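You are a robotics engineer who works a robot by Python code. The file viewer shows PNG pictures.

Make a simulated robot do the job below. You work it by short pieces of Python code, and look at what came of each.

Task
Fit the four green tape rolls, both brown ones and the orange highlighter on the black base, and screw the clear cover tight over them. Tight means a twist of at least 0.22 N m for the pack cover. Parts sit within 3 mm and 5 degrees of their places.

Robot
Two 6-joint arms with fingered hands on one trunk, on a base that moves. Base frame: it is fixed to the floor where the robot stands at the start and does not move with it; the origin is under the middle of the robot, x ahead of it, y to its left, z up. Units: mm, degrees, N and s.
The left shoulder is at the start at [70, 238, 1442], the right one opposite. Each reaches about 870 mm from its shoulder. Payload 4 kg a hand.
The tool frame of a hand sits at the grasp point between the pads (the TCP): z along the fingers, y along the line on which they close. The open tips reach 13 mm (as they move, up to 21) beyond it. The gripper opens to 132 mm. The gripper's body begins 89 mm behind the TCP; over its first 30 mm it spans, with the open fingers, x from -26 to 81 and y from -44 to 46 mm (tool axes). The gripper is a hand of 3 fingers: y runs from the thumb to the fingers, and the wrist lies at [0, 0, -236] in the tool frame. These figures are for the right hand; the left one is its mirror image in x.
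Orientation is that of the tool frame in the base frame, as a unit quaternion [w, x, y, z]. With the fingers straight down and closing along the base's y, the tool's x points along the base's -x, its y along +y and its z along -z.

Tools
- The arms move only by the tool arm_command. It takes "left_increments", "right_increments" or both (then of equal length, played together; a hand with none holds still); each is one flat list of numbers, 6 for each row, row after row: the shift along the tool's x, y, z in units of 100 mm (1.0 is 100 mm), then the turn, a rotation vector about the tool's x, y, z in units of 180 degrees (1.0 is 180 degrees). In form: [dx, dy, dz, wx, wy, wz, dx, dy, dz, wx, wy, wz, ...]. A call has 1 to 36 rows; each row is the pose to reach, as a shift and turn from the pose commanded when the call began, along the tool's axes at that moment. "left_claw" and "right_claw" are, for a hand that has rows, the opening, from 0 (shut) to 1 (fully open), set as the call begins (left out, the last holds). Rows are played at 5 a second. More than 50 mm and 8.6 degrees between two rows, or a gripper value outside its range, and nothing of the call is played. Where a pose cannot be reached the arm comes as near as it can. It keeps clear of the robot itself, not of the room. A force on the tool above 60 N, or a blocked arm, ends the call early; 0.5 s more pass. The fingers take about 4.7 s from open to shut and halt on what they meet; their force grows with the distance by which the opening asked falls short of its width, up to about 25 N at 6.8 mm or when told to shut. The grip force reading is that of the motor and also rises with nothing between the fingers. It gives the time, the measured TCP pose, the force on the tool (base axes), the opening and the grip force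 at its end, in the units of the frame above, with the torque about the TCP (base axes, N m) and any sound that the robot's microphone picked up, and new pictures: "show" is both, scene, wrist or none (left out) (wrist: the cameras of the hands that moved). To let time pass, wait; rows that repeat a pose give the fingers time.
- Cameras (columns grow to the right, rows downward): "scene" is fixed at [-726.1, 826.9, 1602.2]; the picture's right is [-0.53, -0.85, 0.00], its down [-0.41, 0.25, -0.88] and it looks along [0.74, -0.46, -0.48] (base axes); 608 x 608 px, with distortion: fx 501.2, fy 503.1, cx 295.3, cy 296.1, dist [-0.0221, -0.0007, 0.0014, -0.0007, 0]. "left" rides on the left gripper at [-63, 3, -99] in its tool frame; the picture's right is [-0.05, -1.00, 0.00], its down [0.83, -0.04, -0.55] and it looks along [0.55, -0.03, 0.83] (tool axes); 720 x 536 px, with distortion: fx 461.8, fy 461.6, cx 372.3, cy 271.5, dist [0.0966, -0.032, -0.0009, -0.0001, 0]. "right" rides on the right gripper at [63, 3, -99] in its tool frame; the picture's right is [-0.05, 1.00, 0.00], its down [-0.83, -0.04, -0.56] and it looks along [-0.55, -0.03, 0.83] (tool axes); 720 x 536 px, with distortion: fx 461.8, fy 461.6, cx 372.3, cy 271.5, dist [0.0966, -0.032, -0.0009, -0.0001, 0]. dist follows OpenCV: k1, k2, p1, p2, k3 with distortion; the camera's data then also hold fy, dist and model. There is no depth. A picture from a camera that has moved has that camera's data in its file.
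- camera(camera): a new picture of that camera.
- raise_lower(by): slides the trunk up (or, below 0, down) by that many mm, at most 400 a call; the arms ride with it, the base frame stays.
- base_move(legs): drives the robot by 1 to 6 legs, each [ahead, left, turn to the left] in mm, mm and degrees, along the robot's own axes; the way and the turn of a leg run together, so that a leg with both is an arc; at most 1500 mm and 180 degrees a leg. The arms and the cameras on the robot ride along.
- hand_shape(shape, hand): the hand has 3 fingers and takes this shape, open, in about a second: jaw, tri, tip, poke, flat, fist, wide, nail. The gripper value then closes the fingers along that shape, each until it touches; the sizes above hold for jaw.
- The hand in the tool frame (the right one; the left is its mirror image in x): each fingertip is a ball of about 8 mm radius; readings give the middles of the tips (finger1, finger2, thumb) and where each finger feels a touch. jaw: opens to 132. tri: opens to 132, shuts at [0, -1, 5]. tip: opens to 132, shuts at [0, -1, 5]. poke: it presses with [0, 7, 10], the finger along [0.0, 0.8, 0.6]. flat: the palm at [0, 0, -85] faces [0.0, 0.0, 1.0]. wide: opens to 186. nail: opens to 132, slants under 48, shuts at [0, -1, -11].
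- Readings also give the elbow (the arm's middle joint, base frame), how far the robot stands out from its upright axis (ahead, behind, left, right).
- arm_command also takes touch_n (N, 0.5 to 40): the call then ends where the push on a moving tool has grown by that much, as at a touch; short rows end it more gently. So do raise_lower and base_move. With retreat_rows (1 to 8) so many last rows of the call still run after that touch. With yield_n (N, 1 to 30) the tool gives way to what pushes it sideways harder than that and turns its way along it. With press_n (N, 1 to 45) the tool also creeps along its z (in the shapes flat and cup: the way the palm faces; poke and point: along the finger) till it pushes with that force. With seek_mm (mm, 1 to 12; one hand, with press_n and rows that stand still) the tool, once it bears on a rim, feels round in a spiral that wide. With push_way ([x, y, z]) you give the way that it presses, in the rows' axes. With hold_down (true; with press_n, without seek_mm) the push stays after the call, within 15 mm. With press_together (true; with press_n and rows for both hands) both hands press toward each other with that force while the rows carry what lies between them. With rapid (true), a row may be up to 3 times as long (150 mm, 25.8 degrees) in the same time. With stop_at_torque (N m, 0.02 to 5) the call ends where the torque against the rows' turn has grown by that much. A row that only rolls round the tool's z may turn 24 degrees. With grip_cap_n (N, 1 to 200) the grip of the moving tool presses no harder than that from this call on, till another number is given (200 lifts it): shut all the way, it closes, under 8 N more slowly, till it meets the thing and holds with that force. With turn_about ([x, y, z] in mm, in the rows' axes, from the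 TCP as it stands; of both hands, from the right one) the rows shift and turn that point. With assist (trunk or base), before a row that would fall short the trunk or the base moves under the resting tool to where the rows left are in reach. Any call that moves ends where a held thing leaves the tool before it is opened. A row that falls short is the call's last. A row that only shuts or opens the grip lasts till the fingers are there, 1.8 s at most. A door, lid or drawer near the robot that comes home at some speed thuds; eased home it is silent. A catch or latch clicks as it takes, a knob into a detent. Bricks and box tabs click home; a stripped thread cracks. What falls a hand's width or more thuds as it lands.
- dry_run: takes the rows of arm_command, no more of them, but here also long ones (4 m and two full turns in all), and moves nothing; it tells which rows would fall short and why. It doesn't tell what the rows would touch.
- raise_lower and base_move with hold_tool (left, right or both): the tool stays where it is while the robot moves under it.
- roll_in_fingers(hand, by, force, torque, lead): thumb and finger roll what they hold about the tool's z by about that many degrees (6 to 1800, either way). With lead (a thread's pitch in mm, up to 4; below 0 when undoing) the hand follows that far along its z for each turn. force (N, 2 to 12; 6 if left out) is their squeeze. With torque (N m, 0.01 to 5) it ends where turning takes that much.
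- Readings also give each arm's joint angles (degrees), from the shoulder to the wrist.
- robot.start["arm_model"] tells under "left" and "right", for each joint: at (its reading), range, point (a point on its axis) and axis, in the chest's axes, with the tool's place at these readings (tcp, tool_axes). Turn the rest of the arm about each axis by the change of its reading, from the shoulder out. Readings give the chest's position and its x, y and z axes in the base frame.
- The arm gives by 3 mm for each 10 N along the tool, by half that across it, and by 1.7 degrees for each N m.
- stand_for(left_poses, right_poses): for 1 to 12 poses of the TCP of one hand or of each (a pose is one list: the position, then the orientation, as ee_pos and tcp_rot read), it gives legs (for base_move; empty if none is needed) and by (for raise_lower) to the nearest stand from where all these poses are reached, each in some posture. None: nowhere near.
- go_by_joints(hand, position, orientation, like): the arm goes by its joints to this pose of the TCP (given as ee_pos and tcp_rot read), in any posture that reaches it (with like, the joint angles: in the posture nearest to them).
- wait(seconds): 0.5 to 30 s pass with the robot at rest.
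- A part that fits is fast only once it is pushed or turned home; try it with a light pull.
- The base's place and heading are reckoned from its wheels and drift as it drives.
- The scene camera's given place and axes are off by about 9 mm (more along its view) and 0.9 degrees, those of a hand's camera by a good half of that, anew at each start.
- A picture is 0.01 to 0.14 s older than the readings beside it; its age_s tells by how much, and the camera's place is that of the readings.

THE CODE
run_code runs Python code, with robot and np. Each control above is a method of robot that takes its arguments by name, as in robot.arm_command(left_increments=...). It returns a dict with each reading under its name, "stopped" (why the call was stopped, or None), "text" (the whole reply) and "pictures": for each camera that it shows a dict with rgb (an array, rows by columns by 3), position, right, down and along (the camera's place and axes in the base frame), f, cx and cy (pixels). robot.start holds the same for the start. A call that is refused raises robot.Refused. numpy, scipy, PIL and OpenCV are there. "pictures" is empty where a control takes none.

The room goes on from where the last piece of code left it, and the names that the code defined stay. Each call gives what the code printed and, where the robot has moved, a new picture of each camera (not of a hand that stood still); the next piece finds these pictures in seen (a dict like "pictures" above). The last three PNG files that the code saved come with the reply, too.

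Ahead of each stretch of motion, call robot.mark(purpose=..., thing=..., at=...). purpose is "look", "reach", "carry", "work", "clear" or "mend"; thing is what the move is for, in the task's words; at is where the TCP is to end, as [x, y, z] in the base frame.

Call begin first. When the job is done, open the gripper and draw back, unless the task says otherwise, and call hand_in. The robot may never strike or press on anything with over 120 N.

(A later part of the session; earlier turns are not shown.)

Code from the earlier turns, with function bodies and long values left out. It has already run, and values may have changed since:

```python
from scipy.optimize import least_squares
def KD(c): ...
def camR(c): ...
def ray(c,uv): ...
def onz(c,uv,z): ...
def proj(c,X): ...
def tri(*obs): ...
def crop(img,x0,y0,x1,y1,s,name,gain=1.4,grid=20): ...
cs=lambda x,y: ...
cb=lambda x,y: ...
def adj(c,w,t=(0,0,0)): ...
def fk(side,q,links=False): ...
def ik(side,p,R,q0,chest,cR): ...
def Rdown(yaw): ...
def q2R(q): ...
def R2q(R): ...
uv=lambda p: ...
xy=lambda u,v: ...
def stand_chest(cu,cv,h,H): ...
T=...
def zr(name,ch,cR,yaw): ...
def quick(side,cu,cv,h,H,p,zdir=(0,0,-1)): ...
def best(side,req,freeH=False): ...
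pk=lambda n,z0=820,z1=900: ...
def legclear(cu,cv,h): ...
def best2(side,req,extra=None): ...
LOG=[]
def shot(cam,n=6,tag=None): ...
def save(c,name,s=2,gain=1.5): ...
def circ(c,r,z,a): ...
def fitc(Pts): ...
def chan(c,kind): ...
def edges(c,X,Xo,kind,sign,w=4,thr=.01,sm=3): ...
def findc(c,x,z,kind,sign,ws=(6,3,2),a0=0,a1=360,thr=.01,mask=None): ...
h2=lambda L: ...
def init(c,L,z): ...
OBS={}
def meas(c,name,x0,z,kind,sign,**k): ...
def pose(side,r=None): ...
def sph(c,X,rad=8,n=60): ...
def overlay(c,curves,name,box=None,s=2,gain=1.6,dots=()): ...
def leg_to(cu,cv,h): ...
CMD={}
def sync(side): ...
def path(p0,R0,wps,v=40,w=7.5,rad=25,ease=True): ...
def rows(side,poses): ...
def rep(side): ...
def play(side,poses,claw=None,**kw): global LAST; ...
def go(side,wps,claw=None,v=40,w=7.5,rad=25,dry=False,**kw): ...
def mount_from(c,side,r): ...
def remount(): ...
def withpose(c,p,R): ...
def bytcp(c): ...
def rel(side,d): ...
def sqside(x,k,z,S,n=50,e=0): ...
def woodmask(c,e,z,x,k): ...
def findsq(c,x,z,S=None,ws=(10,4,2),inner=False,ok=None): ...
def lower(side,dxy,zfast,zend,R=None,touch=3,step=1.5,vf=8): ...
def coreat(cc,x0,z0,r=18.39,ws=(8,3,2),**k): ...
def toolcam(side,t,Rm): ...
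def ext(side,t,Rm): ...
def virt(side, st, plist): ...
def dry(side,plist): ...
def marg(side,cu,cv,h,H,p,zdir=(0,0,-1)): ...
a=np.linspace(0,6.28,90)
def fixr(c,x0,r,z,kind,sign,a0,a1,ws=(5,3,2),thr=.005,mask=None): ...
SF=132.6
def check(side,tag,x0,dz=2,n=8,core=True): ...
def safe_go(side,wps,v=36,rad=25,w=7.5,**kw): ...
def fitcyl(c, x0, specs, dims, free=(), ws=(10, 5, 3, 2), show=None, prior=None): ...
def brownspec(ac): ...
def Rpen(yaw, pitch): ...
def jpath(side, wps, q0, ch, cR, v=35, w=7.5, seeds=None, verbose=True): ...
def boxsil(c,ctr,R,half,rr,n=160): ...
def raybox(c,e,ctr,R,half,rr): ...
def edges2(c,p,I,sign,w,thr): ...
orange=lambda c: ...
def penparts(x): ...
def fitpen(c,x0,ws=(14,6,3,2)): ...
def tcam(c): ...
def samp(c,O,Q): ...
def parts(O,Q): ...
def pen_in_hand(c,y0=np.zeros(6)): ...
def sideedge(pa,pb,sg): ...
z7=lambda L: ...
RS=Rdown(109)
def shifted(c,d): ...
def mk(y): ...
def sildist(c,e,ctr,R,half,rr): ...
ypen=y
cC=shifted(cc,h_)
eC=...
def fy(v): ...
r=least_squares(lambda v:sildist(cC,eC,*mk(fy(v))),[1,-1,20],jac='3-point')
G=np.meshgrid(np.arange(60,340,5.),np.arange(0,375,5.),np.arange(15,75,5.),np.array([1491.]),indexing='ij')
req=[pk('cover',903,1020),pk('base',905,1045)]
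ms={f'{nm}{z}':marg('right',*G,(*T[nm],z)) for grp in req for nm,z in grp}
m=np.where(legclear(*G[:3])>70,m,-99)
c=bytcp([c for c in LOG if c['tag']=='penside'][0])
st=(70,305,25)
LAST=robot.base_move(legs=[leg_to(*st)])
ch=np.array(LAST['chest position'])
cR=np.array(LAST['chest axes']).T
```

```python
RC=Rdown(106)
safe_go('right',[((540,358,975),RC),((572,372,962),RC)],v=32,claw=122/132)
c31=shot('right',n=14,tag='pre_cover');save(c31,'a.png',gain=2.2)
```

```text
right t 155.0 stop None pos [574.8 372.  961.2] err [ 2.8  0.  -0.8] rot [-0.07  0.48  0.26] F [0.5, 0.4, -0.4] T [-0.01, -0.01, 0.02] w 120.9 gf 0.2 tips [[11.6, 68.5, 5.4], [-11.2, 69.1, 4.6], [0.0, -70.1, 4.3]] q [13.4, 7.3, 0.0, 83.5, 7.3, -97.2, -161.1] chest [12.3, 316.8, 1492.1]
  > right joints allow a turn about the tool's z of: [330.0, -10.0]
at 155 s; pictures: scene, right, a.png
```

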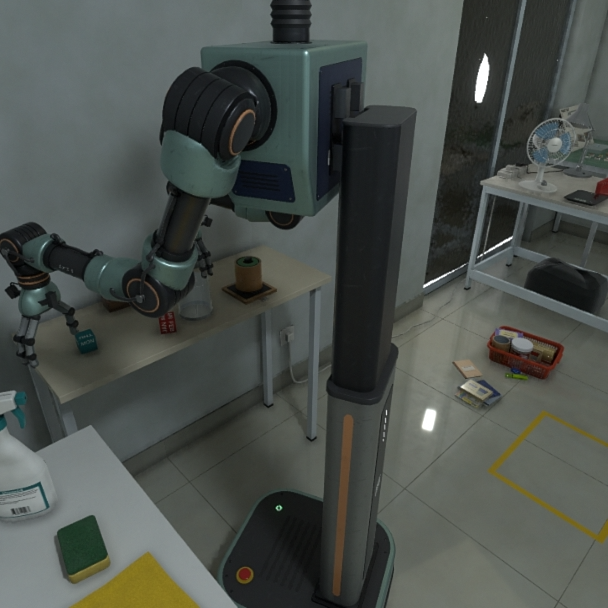

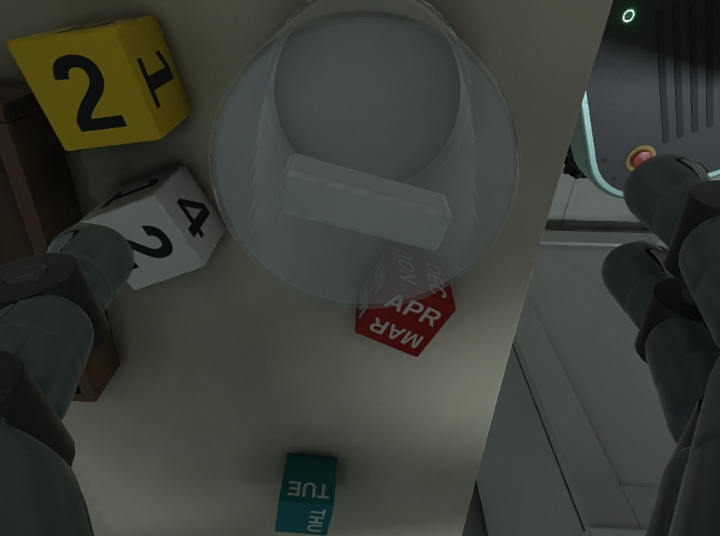

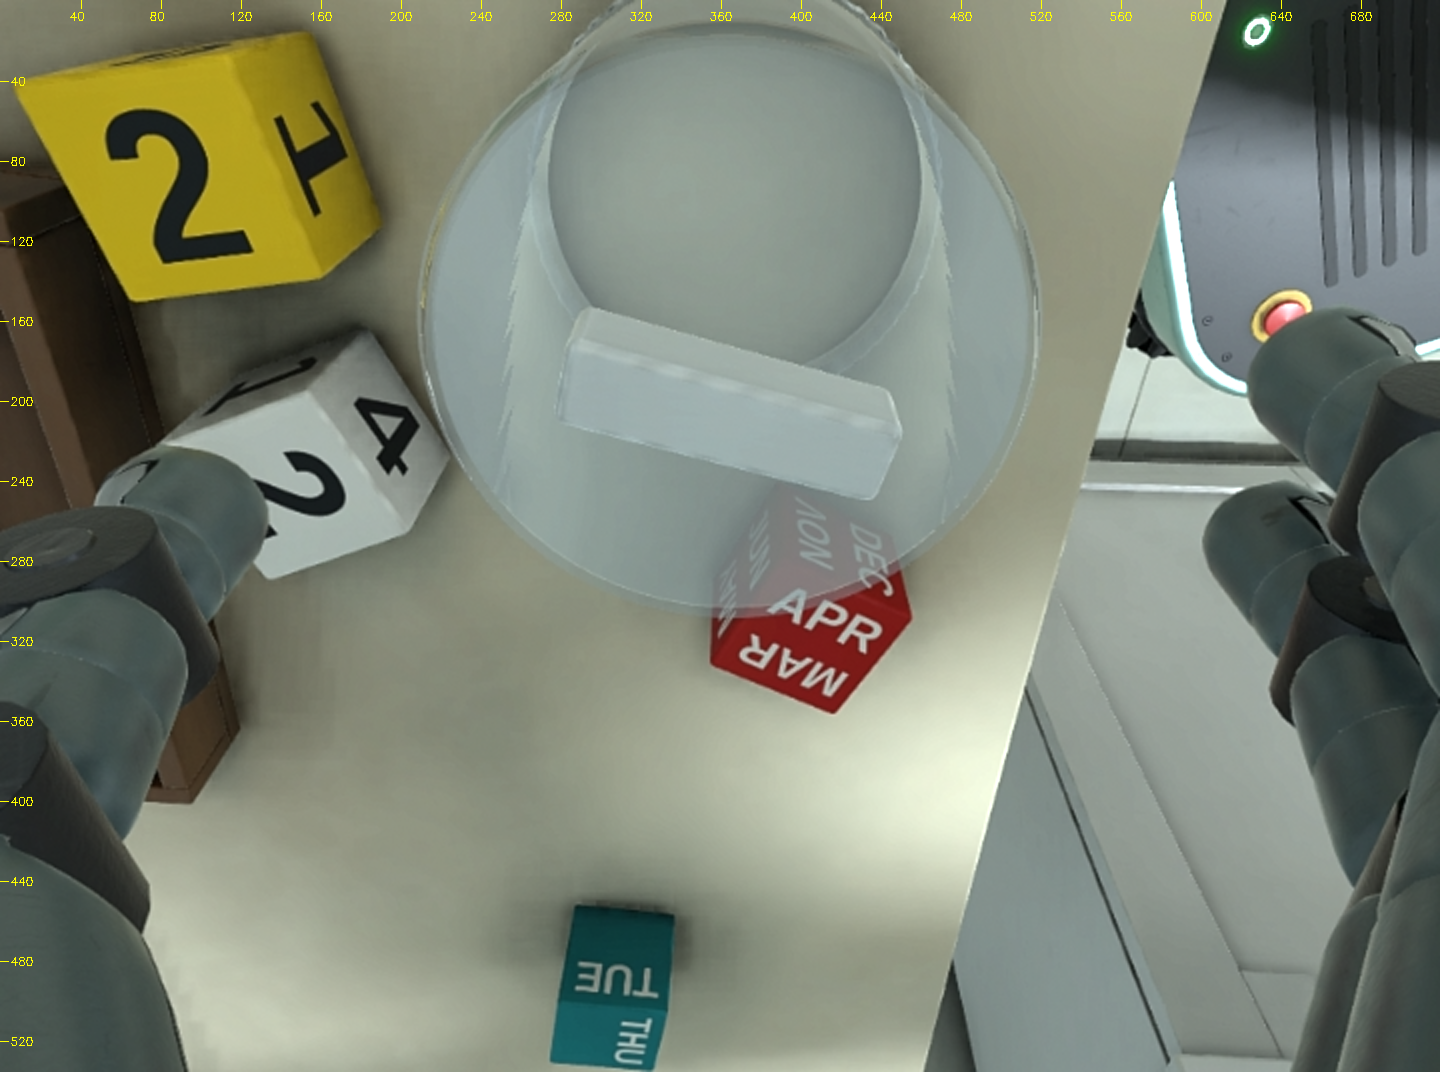

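```python
cc=bytcp(c31)
for z in (803,815):
    meas(cc,'cv_in',init(cc,[(548,175),(570,275),(921,175),(890,290),(830,350),(570,90),(905,95)],z),z,'L',1,ws=(4,2),a0=-30,a1=240,mask=lambda e:~((e[:,0]>288)&(e[:,0]<412)&(e[:,1]>150)))
for z in (916,919,922,925):
    x=meas(cc,'cv_top',init(cc,[(418,310),(730,618),(1041,320),(520,545),(960,525)],z),z,'red',1,ws=(4,2),a0=10,a1=205,thr=.003)
for z in (931,934,937): print(z,onz(cc,h2([(567,350),(902,432),(873,499),(557,418)]),z).mean(0))
```

```text
cv_in 803 [575.1  374.16  48.87] (80, 0.07)
cv_in 815 [575.74 371.27  46.58] (80, 0.06)
cv_top 916 [575.53 373.94  50.34] (115, 0.12)
cv_top 919 [575.81 372.65  49.28] (115, 0.12)
cv_top 922 [576.09 371.36  48.23] (115, 0.11)
cv_top 925 [576.36 370.07  47.17] (115, 0.11)
931 [575.45 375.28 931.  ]
934 [575.76 373.81 934.  ]
937 [576.07 372.34 937.  ]
at 155 s; pictures: none, as the robot has not moved
```

```python
eT1=OBS[('pre_cover','cv_top')]
go('right',[(rel('right',(-1.4,.6,-53)),RC)],v=20)
c32=shot('right',n=14,tag='at_cover');cc=bytcp(c32)
for z,x0 in ((916,(575.5,373.9,50.3)),(919,(575.8,372.65,49.3)),(922,(576.1,371.4,48.2))):
    x=meas(cc,'cv_top',x0,z,'red',1,ws=(12,5,2),a0=45,a1=170,thr=.003)
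x2=meas(cc,'cv_in',(575.1,374.2,48.9),803,'L',1,ws=(6,4,2),a0=-30,a1=240)
overlay(cc,[proj(cc,circ(x,x[2],922,a)),proj(cc,circ(x2,x2[2],803,a))],'a.png',gain=2.2);
```

```text
right t 156.5 stop None pos [573.  371.6 908.8] err [ 2.4 -1.  -0.2] rot [-0.05  0.32  0.42] F [0.9, 0.0, -0.1] T [-0.01, 0.0, 0.02] w 120.9 gf 0.1 tips [[11.6, 68.5, 5.4], [-11.2, 69.1, 4.6], [0.0, -70.1, 4.3]] q [13.7, 6.2, 0.0, 73.9, 6.1, -87.7, -162.0] chest [12.3, 316.8, 1492.1]
  > right joints allow a turn about the tool's z of: [330.0, -10.0]
cv_top 916 [575.88 373.31  49.34] (112, 0.08)
cv_top 919 [576.24 371.29  47.71] (112, 0.07)
cv_top 922 [576.6  369.26  46.08] (112, 0.07)
cv_in 803 [575.76 372.35  48.67] (120, 0.05)
at 156 s; pictures: scene, right, a.png
```

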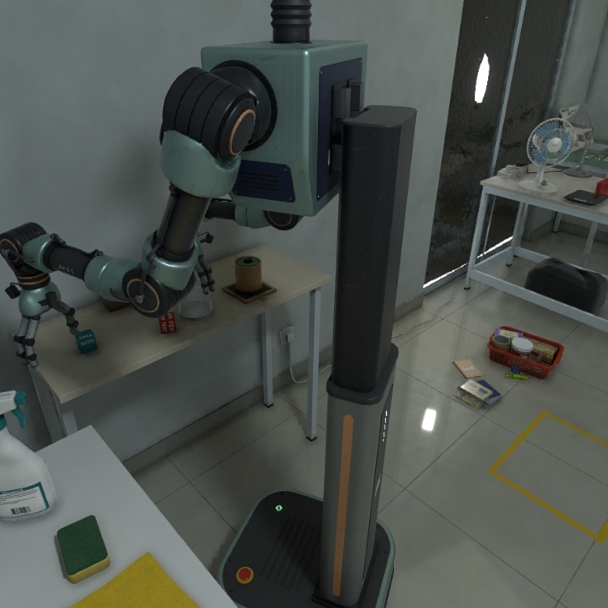

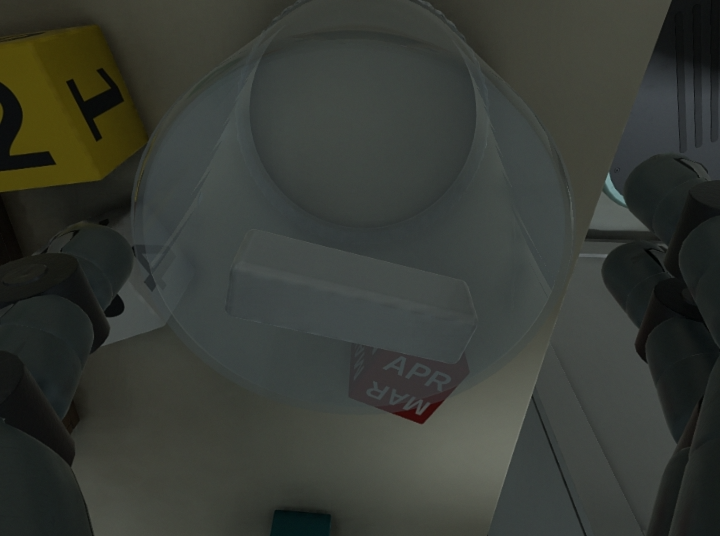

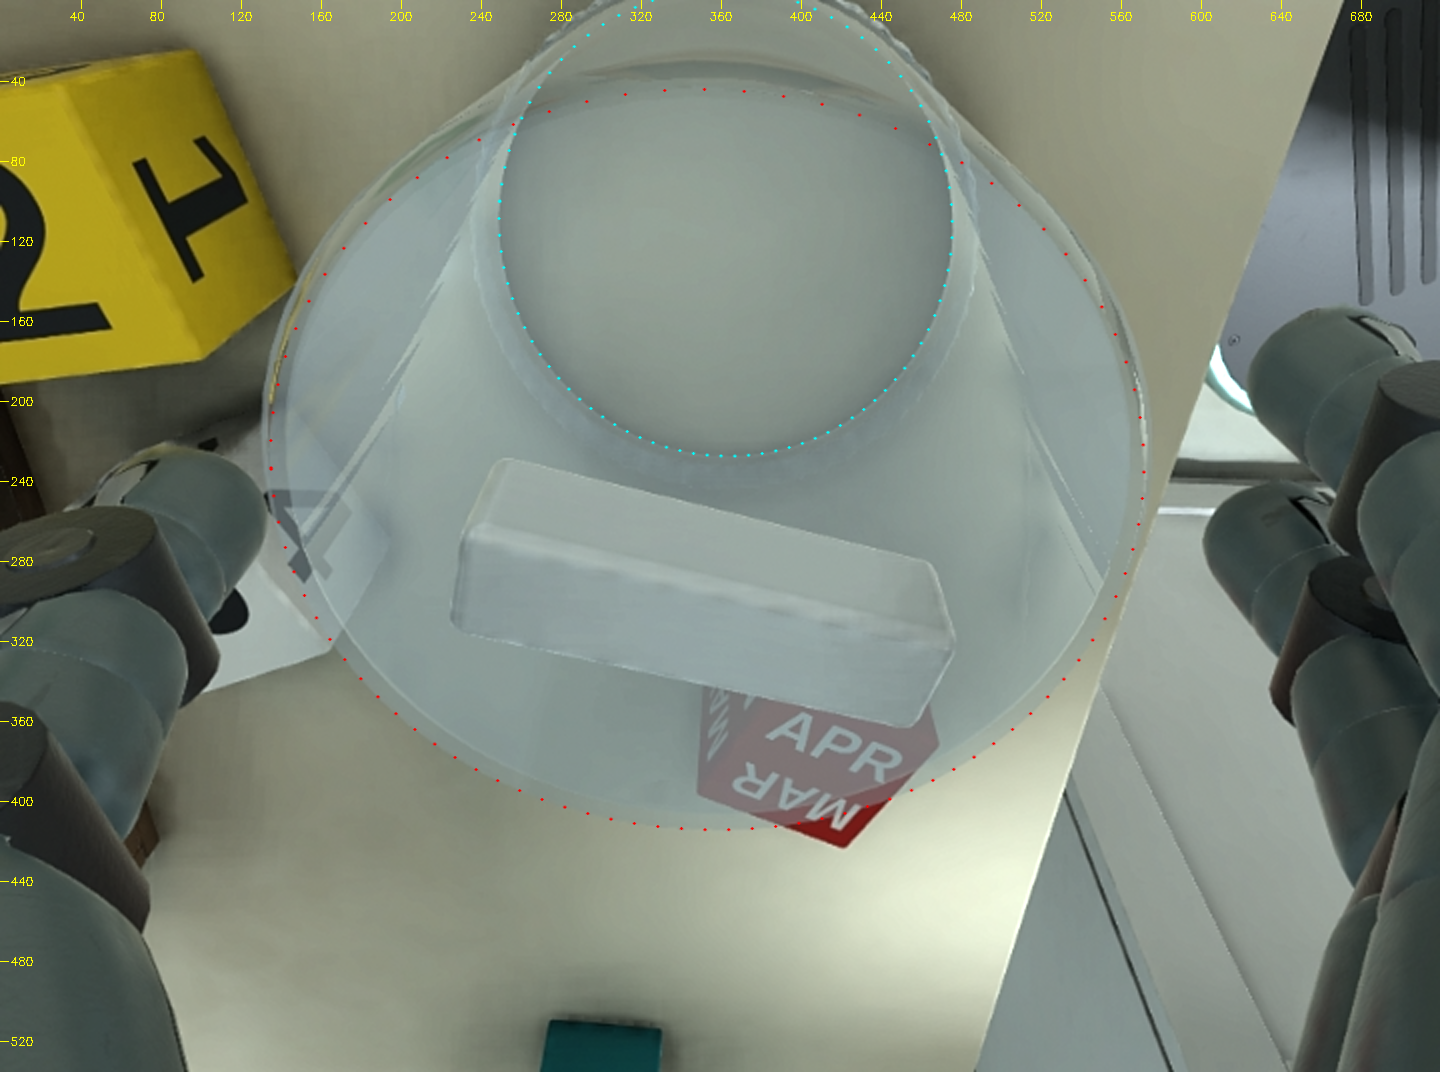

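```python
play('right',[CMD['right']],claw=0,grip_cap_n=12)
assert 85<LAST['right_grip_width']<101
c33=shot('right',n=10,tag='grip_cover');cc=bytcp(c33)
xb_=meas(cc,'cv_in',x2,803,'L',1,ws=(6,4,2),a0=-30,a1=240);xt_=meas(cc,'cv_top',(575.9,373.3,49.3),916,'red',1,ws=(10,5,2),a0=45,a1=170,thr=.003)
p,R=pose('right');cv_b=R.T@(np.r_[xb_[:2],803]-p);cv_t=R.T@(np.r_[xt_[:2],916]-p);print(cv_b,cv_t)
robot.mark(purpose='carry',thing='clear cover',at=[607,169,925])
p=CMD['right'][0]
safe_go('right',[((p[0],p[1],975),RC),((581,310,1043),RC),((604,170,1043),RC)],v=30,rad=22)
c34=shot('right',n=14,tag='hov_cover');save(c34,'a.png',gain=2.4)
```

```text
right t 158.4 stop None pos [573.3 371.5 908.7] err [ 2.7 -1.1 -0.3] rot [-0.02  0.16  0.42] F [0.1, -1.1, 0.0] T [0.01, -0.05, -0.01] w 95.3 gf 11.6 tips [[12.1, 54.6, 4.8], [-11.6, 54.9, 5.2], [-0.2, -59.6, 5.0]] q [13.6, 6.2, 0.0, 73.9, 6.1, -87.7, -162.0] chest [12.2, 316.8, 1492.1]
  > left_mean force: [-0.1, -0.05, -0.18]
  > right_mean force: [0.0, -0.03, 0.29]
  > right_touch: [[11.7, 48.7, 4.6], [-9.9, 48.5, 4.5], [0.9, -53.0, 2.1]]
  > right joints allow a turn about the tool's z of: [330.0, -10.0]
cv_in 803 [574.39 371.97  48.7 ] (120, 0.06)
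cv_top 916 [574.6  372.89  49.41] (110, 0.07)
[ -0.1   -1.47 105.7 ] [-0.97 -1.62 -7.3 ]
right t 162.2 stop None pos [ 606.6  168.9 1042.6] err [ 2.6 -1.1 -0.4] rot [-0.05  0.32  0.42] F [0.0, -0.3, -0.9] T [0.02, 0.03, 0.0] w 95.3 gf 11.6 tips [[12.1, 54.6, 4.8], [-11.6, 54.9, 5.2], [-0.2, -59.6, 5.0]] q [-5.6, 52.3, 0.0, 100.7, 52.1, -91.1, -151.9] chest [12.5, 315.3, 1491.5]
  > right_touch: [[11.2, 49.1, 5.5], [-10.4, 48.2, 5.2], [0.1, -52.6, 2.0]]
  > right joints allow a turn about the tool's z of: [320.0, -20.0]
at 162 s; pictures: scene, right, a.png
```

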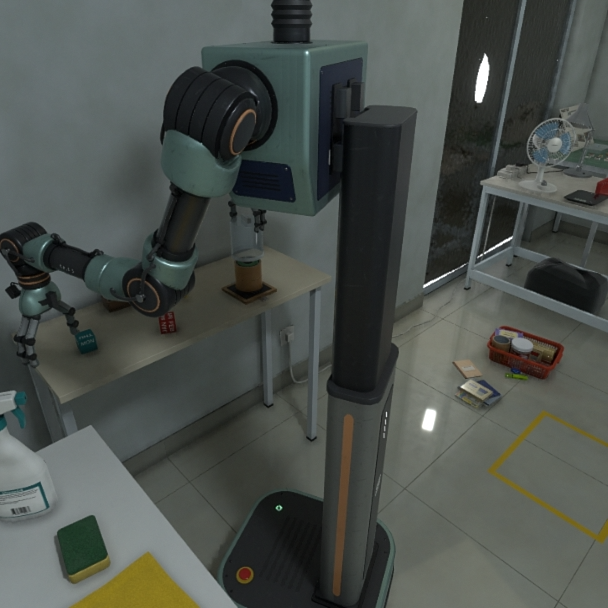

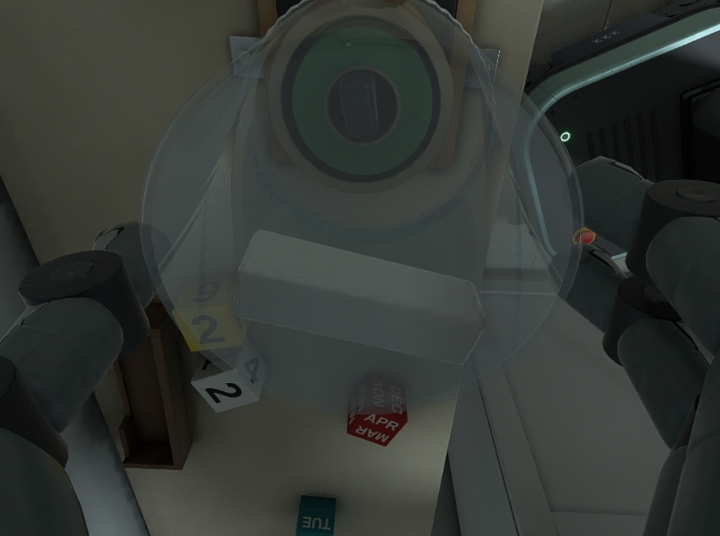

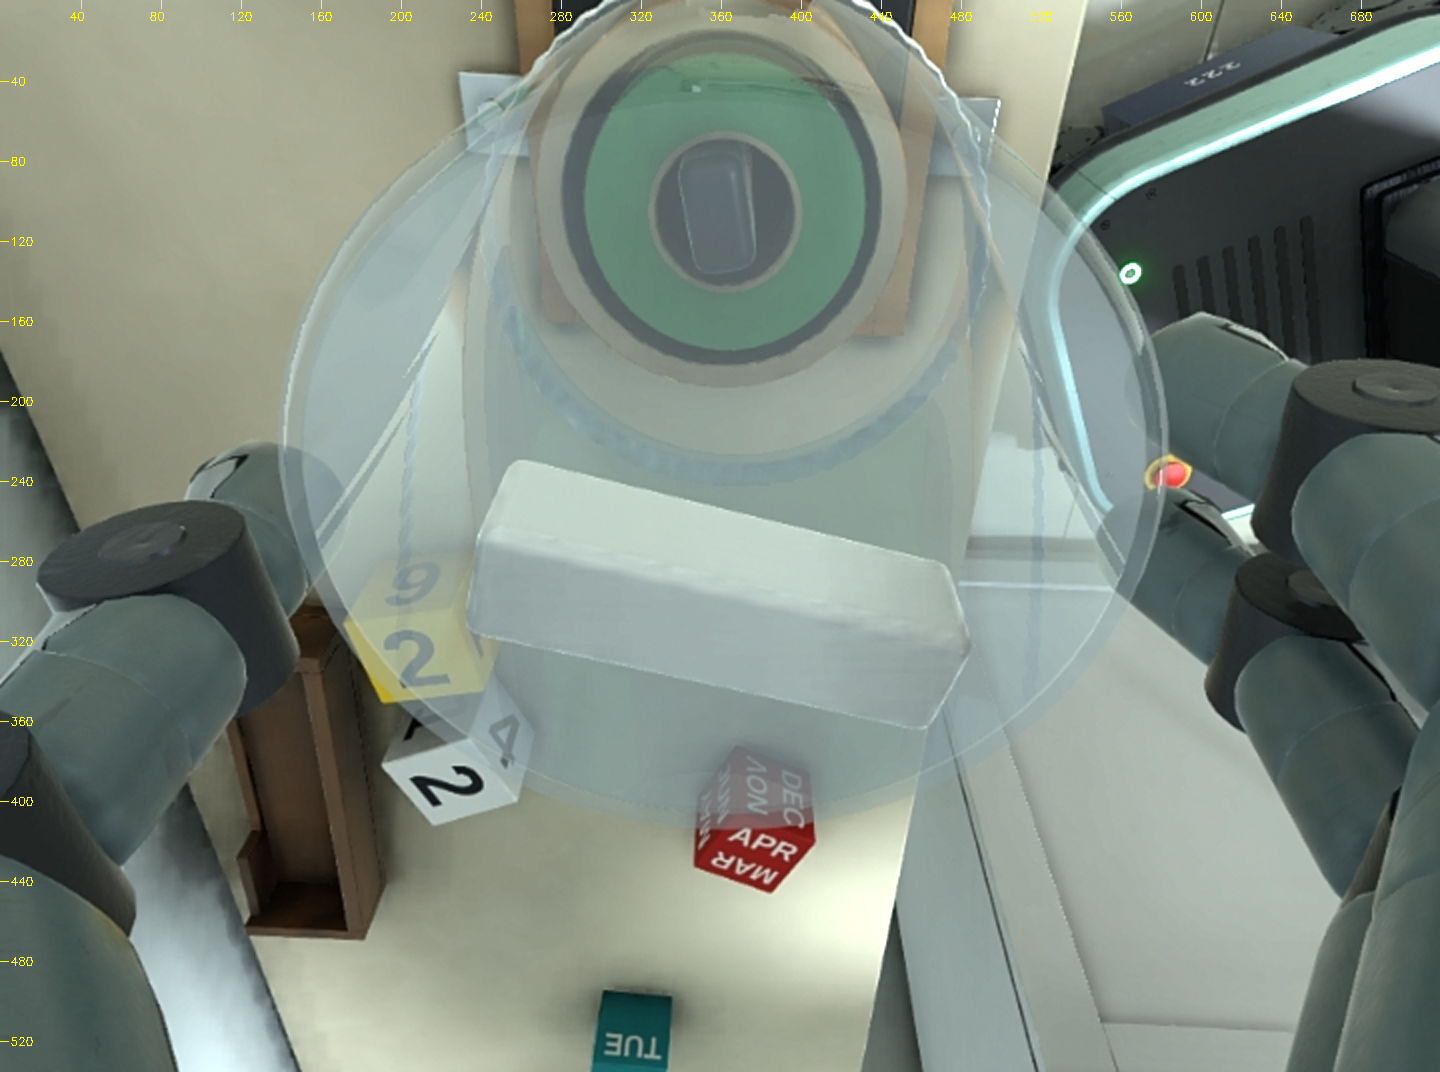

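```python
def covercheck(c,ws=(14,6,3,2)):
    cc=bytcp(c);p,R=pose('right',c['last']);b=p+R@cv_b;t=p+R@cv_t
    k=coreat(cc,(609.5,169),911.5,ws=ws)
    g=meas(cc,'go',(*k[:2],33.3),k[2],'green',-1,ws=(3,2))
    print('expected bottom',b,'top',t)
    bb=fixr(cc,b,48.7,b[2],'red',-1,50,165,ws=(4,2),thr=.002);tt=fixr(cc,t,49.41,t[2],'red',1,45,170,ws=(4,2),thr=.002)
    return cc,k,b
cc,k,b=covercheck(c34)
```

```text
core [610.42 167.69] z 911.2 (120, 0.04)
go 911.1776871775746 [610.4  167.73  33.66] (120, 0.1)
expected bottom [607.39 169.32 936.9 ] top [ 607.92  170.29 1049.9 ]
fix 48.7 936.8971866425791 [607.23 168.62] 80 0.06
fix 49.41 1049.895773548776 [607.72 169.93] 80 0.06
at 162 s; pictures: none, as the robot has not moved
```

```python
safe_go('right',[(rel('right',(2.7,-1.5,-12)),RC),(rel('right',(2.7,-1.5,-107)),RC)],v=6,rad=3,touch_n=3)
c35=shot('right',n=14,tag='mid_cover');cc,k,b=covercheck(c35,ws=(8,4,2));save(c35,'a.png',gain=2.8)
s_h=shot('scene',n=16,tag='sc_cv');crop(s_h['rgb'],205,215,295,305,10,'b.png',2.0,10)
```

```text
right t 167.2 stop None pos [610.8 167.3 935.3] err [ 4.1 -1.2 -0.7] rot [0.12 0.34 0.42] F [0.5, -0.7, -0.3] T [0.04, -0.01, -0.02] w 95.3 gf 11.8 tips [[12.1, 54.6, 4.8], [-11.6, 54.9, 5.2], [-0.2, -59.6, 5.0]] q [-2.3, 37.4, 0.0, 83.8, 37.8, -83.0, -164.1] chest [12.5, 315.4, 1491.5]
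  > right_touch: [[11.1, 49.8, 4.7], [-10.2, 48.6, 5.3], [0.3, -52.7, 1.8]]
  > right joints allow a turn about the tool's z of: [330.0, 0.0]
core [612.27 167.83] z 910.2 (93, 0.04)
go 910.2251448423975 [612.3  167.63  33.55] (76, 0.08)
expected bottom [611.55 168.02 829.6 ] top [612.12 168.67 942.6 ]
fix 48.7 829.598473382411 [610.88 168.19] 24 0.22
fix 49.41 942.5991007720563 [611.91 168.46] 80 0.04
at 167 s; pictures: scene, right, a.png, b.png
```

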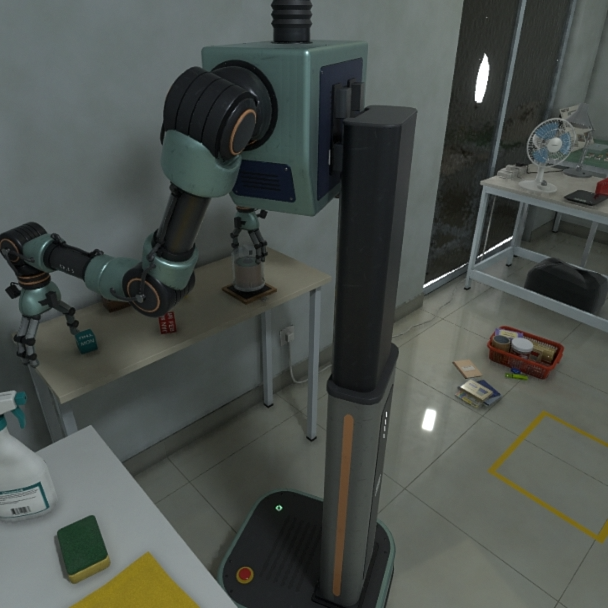

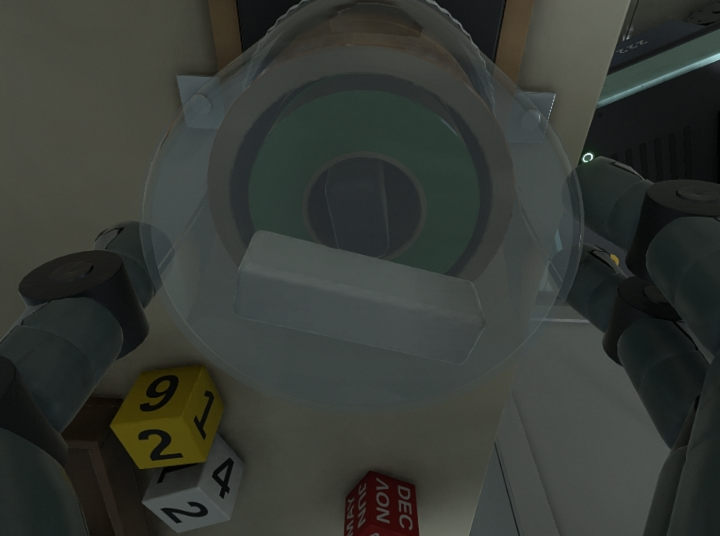

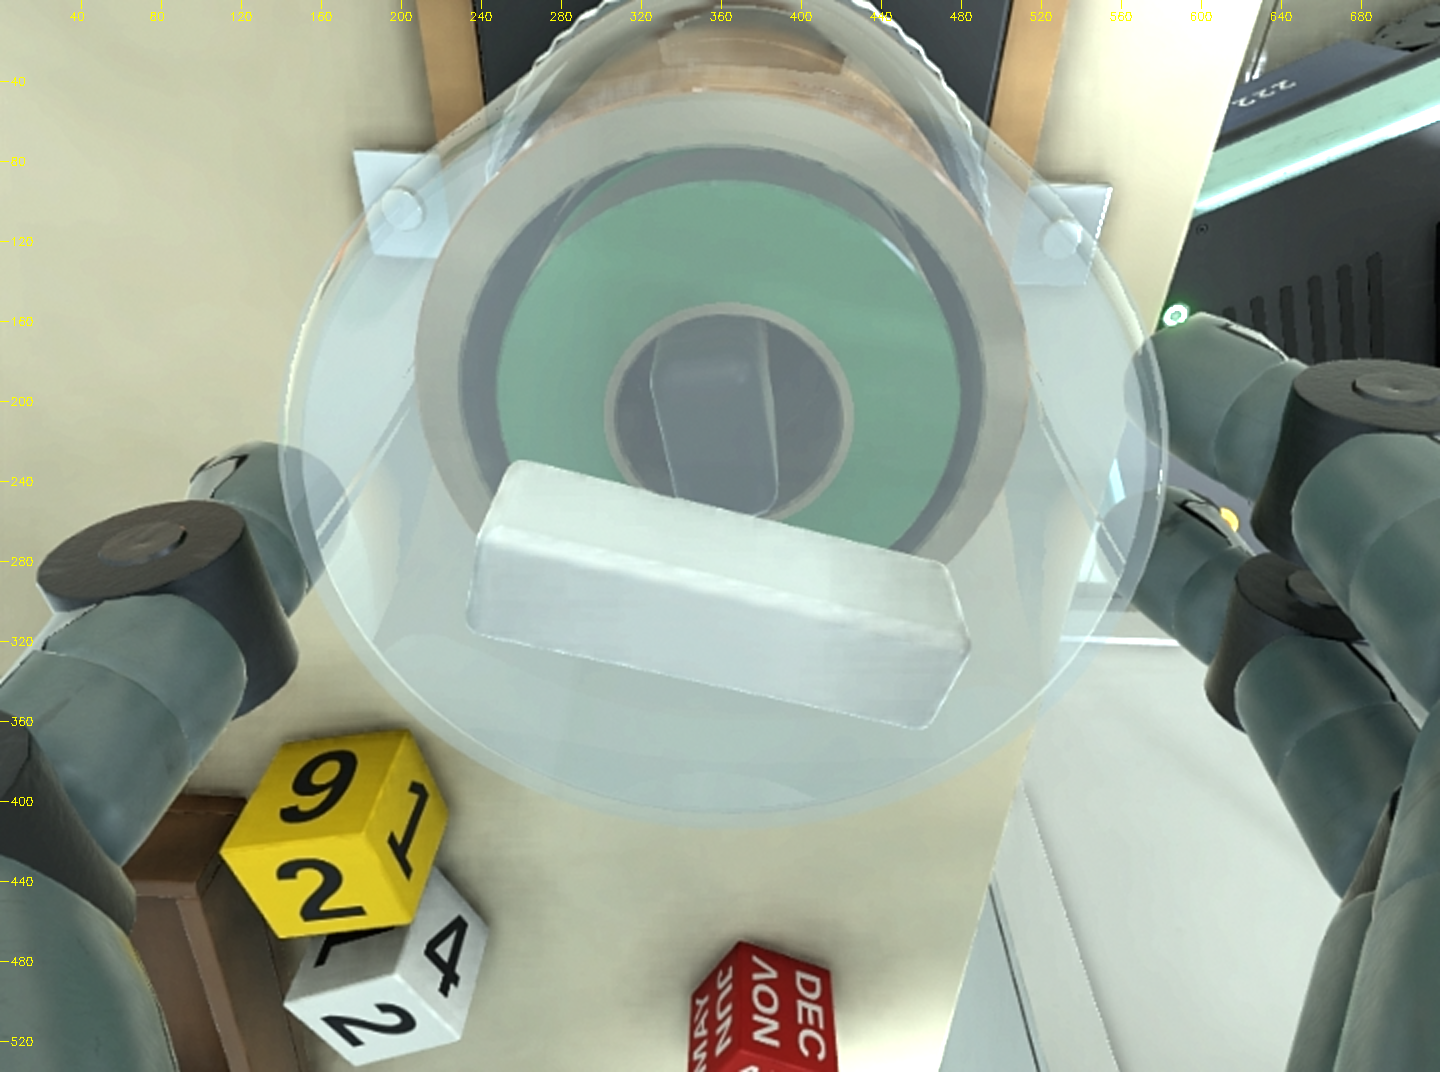

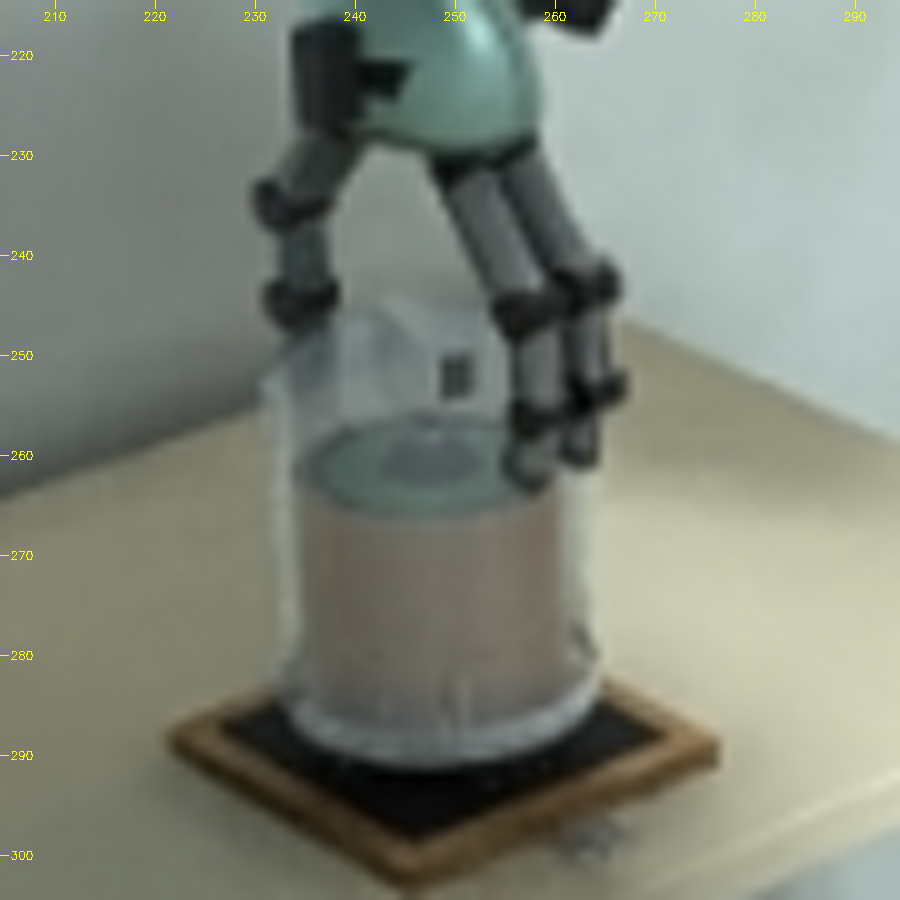

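```python
print('screws',onz(cc,h2([(403,208),(1064,236)]),k[2]-104).mean(0))
r=lower('right',np.array([.2,-.1]),931,914,vf=3,step=1.2,touch=4)
c36=shot('right',n=10,tag='on_neck');cc,k,b=covercheck(c36,ws=(6,4,2))
s_h=shot('scene',n=16,tag='sc_cv2');crop(s_h['rgb'],205,215,295,305,10,'b.png',2.0,10)
```

```text
screws [611.34 167.38 806.23]
right t 169.3 stop stopped in row 8 (right hand): the force on the tool changed by as much as was asked; the commanded pose now lies on the row's line, as far along as the tool got pos [608.  169.4 928.5] err [ 1.1  1.  14.3] rot [0.05 0.25 0.35] F [0.2, -0.5, 1.2] T [0.04, -0.04, -0.01] w 95.3 gf 12.1 tips [[12.3, 53.5, 5.6], [-11.6, 54.9, 5.2], [0.6, -59.7, 3.9]] q [-2.1, 36.6, 0.0, 82.5, 37.1, -81.9, -164.8] chest [12.0, 315.5, 1491.5]
  > right_touch: [[11.1, 48.6, 5.7], [-9.8, 49.2, 4.4], [0.4, -53.4, 2.3]]
  > right joints allow a turn about the tool's z of: [330.0, 0.0]
  > stopped in row 8 (right hand): the force on the tool changed by as much as was asked; the commanded pose now lies on the row's line, as far along as the tool got
core [609.62 170.24] z 911.1 (81, 0.05)
go 911.0863439215908 [609.73 169.93  33.47] (74, 0.08)
expected bottom [608.92 169.99 822.8 ] top [609.31 170.78 935.8 ]
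fix 48.7 822.7990205122015 [610.61 170.3 ] 23 0.31
fix 49.41 935.7995569761316 [609.24 170.97] 80 0.04
at 169 s; pictures: scene, right, b.png
```

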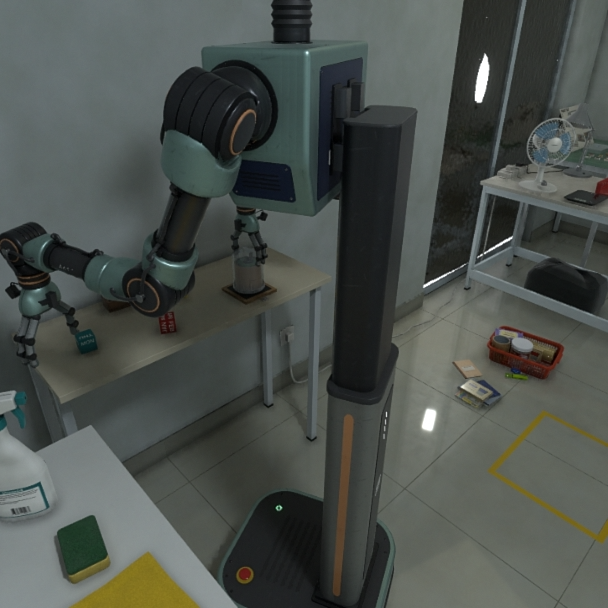

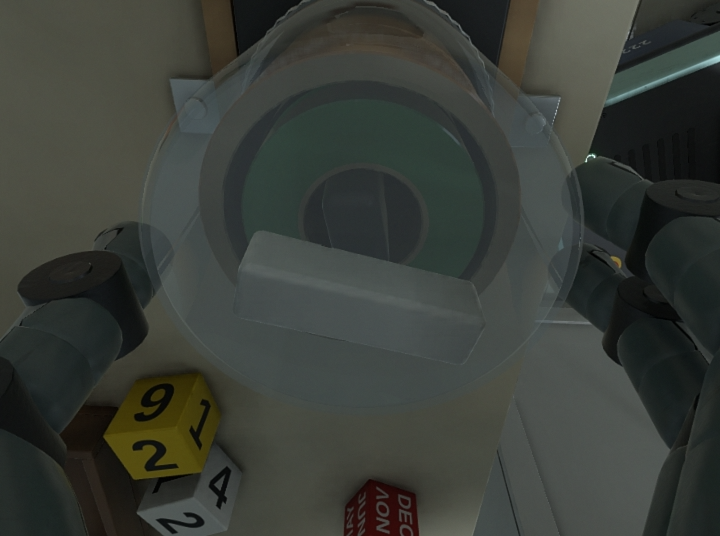

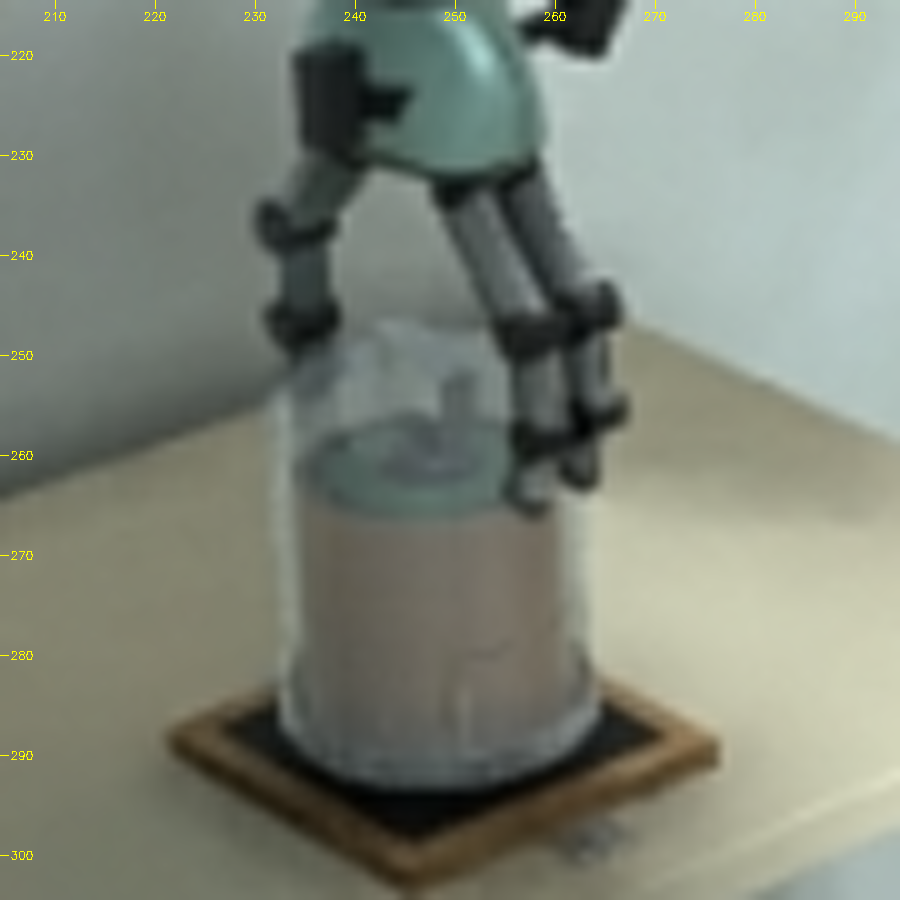

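```python
robot.mark(purpose='work',thing='clear cover',at=[609,169,921])
play('right',[CMD['right']]*6,press_n=6)
c37=shot('right',n=10,tag='press_neck');cc,k,b=covercheck(c37,ws=(6,4,2))
```

```text
right t 170.6 stop None pos [608.  169.4 928.2] err [1.1 1.  0.7] rot [0.05 0.25 0.35] F [-0.1, -0.2, 5.4] T [0.0, -0.01, -0.04] w 95.3 gf 12.4 tips [[12.3, 53.5, 5.6], [-11.6, 54.9, 5.2], [0.6, -59.7, 3.9]] q [-1.9, 36.5, 0.0, 82.2, 37.0, -81.9, -165.0] chest [11.5, 314.5, 1491.8]
  > left_mean force: [0.08, -0.06, -0.04]
  > right_mean force: [-0.27, -0.07, 4.04]
  > right_touch: [[10.6, 48.5, 4.8], [-9.7, 49.2, 4.2], [0.3, -53.3, 1.2]]
  > right joints allow a turn about the tool's z of: [330.0, 0.0]
core [609.72 170.28] z 911.1 (81, 0.04)
go 911.1131602995328 [609.79 169.96  33.45] (74, 0.09)
expected bottom [608.92 169.99 822.5 ] top [609.31 170.78 935.5 ]
fix 48.7 822.4990205122016 [608.55 169.16] 30 0.35
fix 49.41 935.4995569761317 [609.2  171.46] 79 0.04
at 171 s; pictures: scene
```

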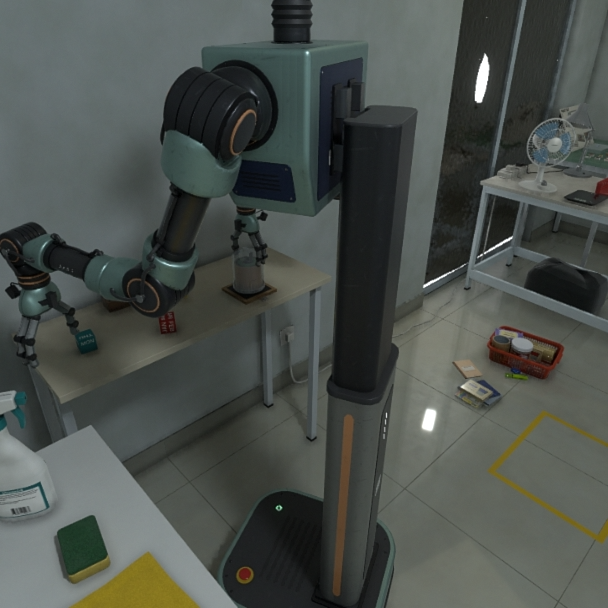

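```python
TURN=0
def yawnow(): R=pose('right')[1];return np.degrees(np.arctan2(-R[1,0],-R[0,0]))
def screw(deg,step,tq,press=3,hold=0,pitch=0):
    global LAST,TURN
    n=int(np.ceil(abs(deg)/step));an=list(np.linspace(0,deg,n+1)[1:]);an+=[an[-1]]*hold;inc=[]
    for t_ in an: inc+=[0,0,float(pitch*t_/360/100),0,0,float(t_/180)]
    y0=yawnow();kw={}
    if press: kw['press_n']=press
    if tq: kw['stop_at_torque']=tq
    LAST=robot.arm_command(right_increments=inc,turn_about=[-.3,-1.5,0],**kw);sync('right');TURN+=(y0-yawnow()+90)%360-90;rep('right');print('turned in all',round(TURN,1))
def depth(tag):
    c=shot('right',n=8,tag=tag);cc=bytcp(c);p,R=pose('right');ac=yawnow()+180
    k=coreat(cc,(609.8,169.5),911.1,ws=(8,4,2),a0=ac-115,a1=ac+115);print('core in tool',R.T@(k-p));return c
depth('d0');screw(110,7,.15);depth('d1');
```

```text
core [609.73 170.28] z 911.1 (113, 0.03)
core in tool [-0.33 -1.97 17.08]
right t 174.2 stop None pos [610.4 170.3 926.6] err [0. 0. 0.] rot [0. 0. 0.] F [-0.5, 2.2, 2.7] T [0.07, 0.0, 0.05] w 95.2 gf 12.1 tips [[12.8, 54.8, 4.1], [-11.6, 54.9, 5.2], [0.6, -59.7, 3.9]] q [-1.7, 36.1, 0.0, 82.0, 36.7, -81.7, -54.9] chest [11.7, 314.9, 1491.7]
  > right_touch: [[10.8, 48.8, 5.3], [-9.8, 49.0, 5.2], [0.8, -53.4, 1.2]]
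  > right joints allow a turn about the tool's z of: [220.0, -110.0]
turned in all 110.3
core [610.52 169.06] z 910.4 (112, 0.03)
core in tool [-0.21 -1.26 16.24]
at 174 s; pictures: scene, right
```

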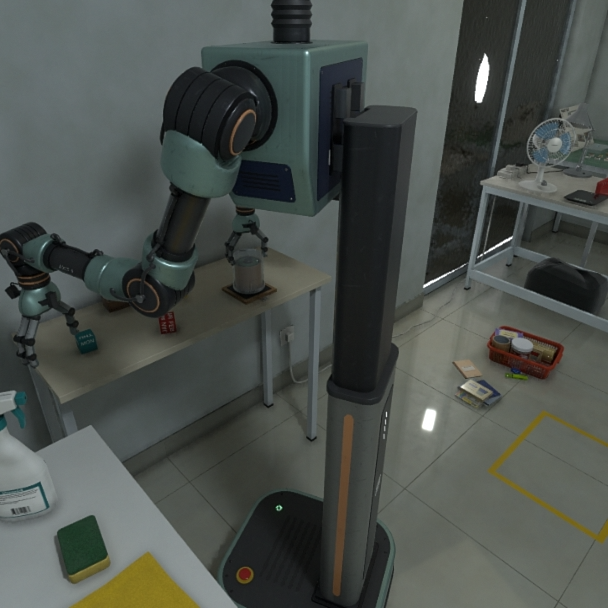

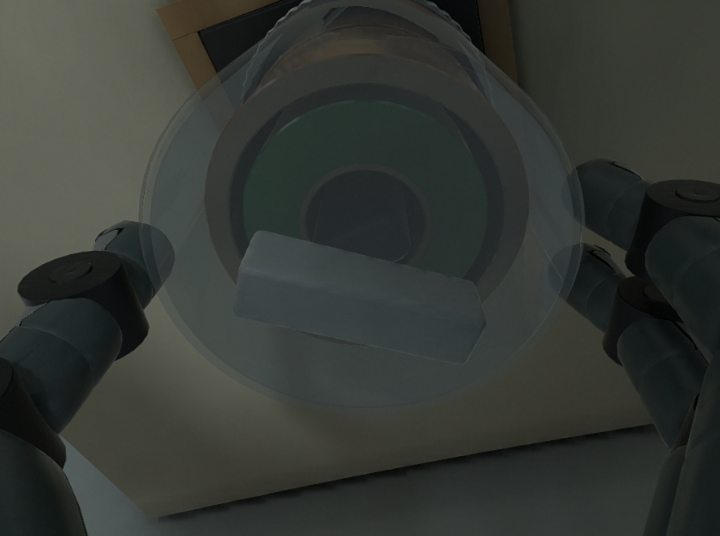

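```python
screw(212,6,.1);depth('d2');
```

```text
right t 181.8 stop None pos [610.  166.8 923.7] err [0. 0. 0.] rot [0. 0. 0.] F [0.6, -0.3, 1.7] T [0.02, 0.01, 0.05] w 95.1 gf 11.4 tips [[12.5, 54.3, 5.2], [-11.6, 54.9, 5.2], [0.6, -59.7, 3.9]] q [-1.7, 36.2, 0.0, 81.6, 36.6, -81.7, 156.9] chest [12.6, 314.1, 1491.3]
  > right_touch: [[11.1, 48.5, 4.5], [-9.8, 49.0, 5.5], [-0.5, -53.8, 0.8]]
  > right joints allow a turn about the tool's z of: [10.0, -320.0]
turned in all 322.1
core [611.23 168.56] z 909.9 (110, 0.03)
core in tool [-0.02 -2.2  13.79]
at 182 s; pictures: scene, right
```

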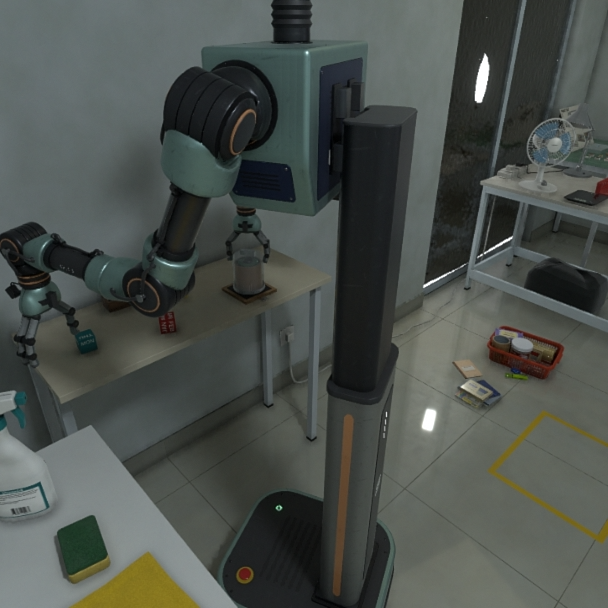

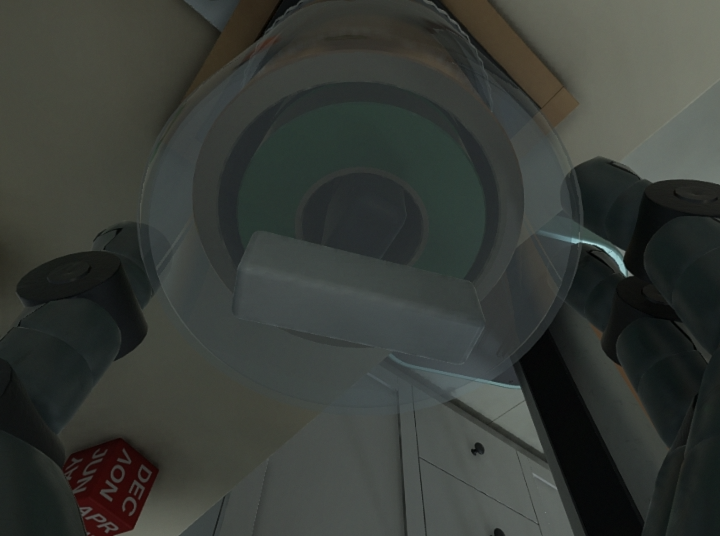

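```python
def rewind(deg):
    global LAST
    LAST=robot.arm_command(right_increments=[0.]*6,right_claw=114/132);sync('right')
    for part in (deg/2,deg/2) if deg>360 else (deg,):
        n=int(np.ceil(part/21));inc=[]
        for t_ in np.linspace(0,part,n+1)[1:]: inc+=[0,0,0,0,0,float(-t_/180)]
        try: LAST=robot.arm_command(right_increments=inc,turn_about=[-.3,-1.5,0])
        except robot.Refused as e_:
            print('refused',e_);LAST=robot.arm_command(right_increments=inc)
    sync('right');rep('right')
rewind(315);c38=depth('d3');save(c38,'a.png',gain=2.8)
```

```text
right t 186.7 stop None pos [609.7 167.  923.1] err [0. 0. 0.] rot [0. 0. 0.] F [0.7, -0.6, -0.5] T [0.01, -0.01, 0.03] w 113.1 gf 0.0 tips [[11.9, 65.6, 4.9], [-12.2, 64.6, 4.4], [0.0, -66.2, 3.5]] q [-2.1, 36.2, 0.0, 81.8, 36.7, -81.3, -158.3] chest [12.1, 314.2, 1491.3]
  > right joints allow a turn about the tool's z of: [330.0, -10.0]
core [611.83 167.73] z 910.4 (103, 0.03)
core in tool [-0.33 -2.25 12.66]
at 187 s; pictures: scene, right, a.png
```

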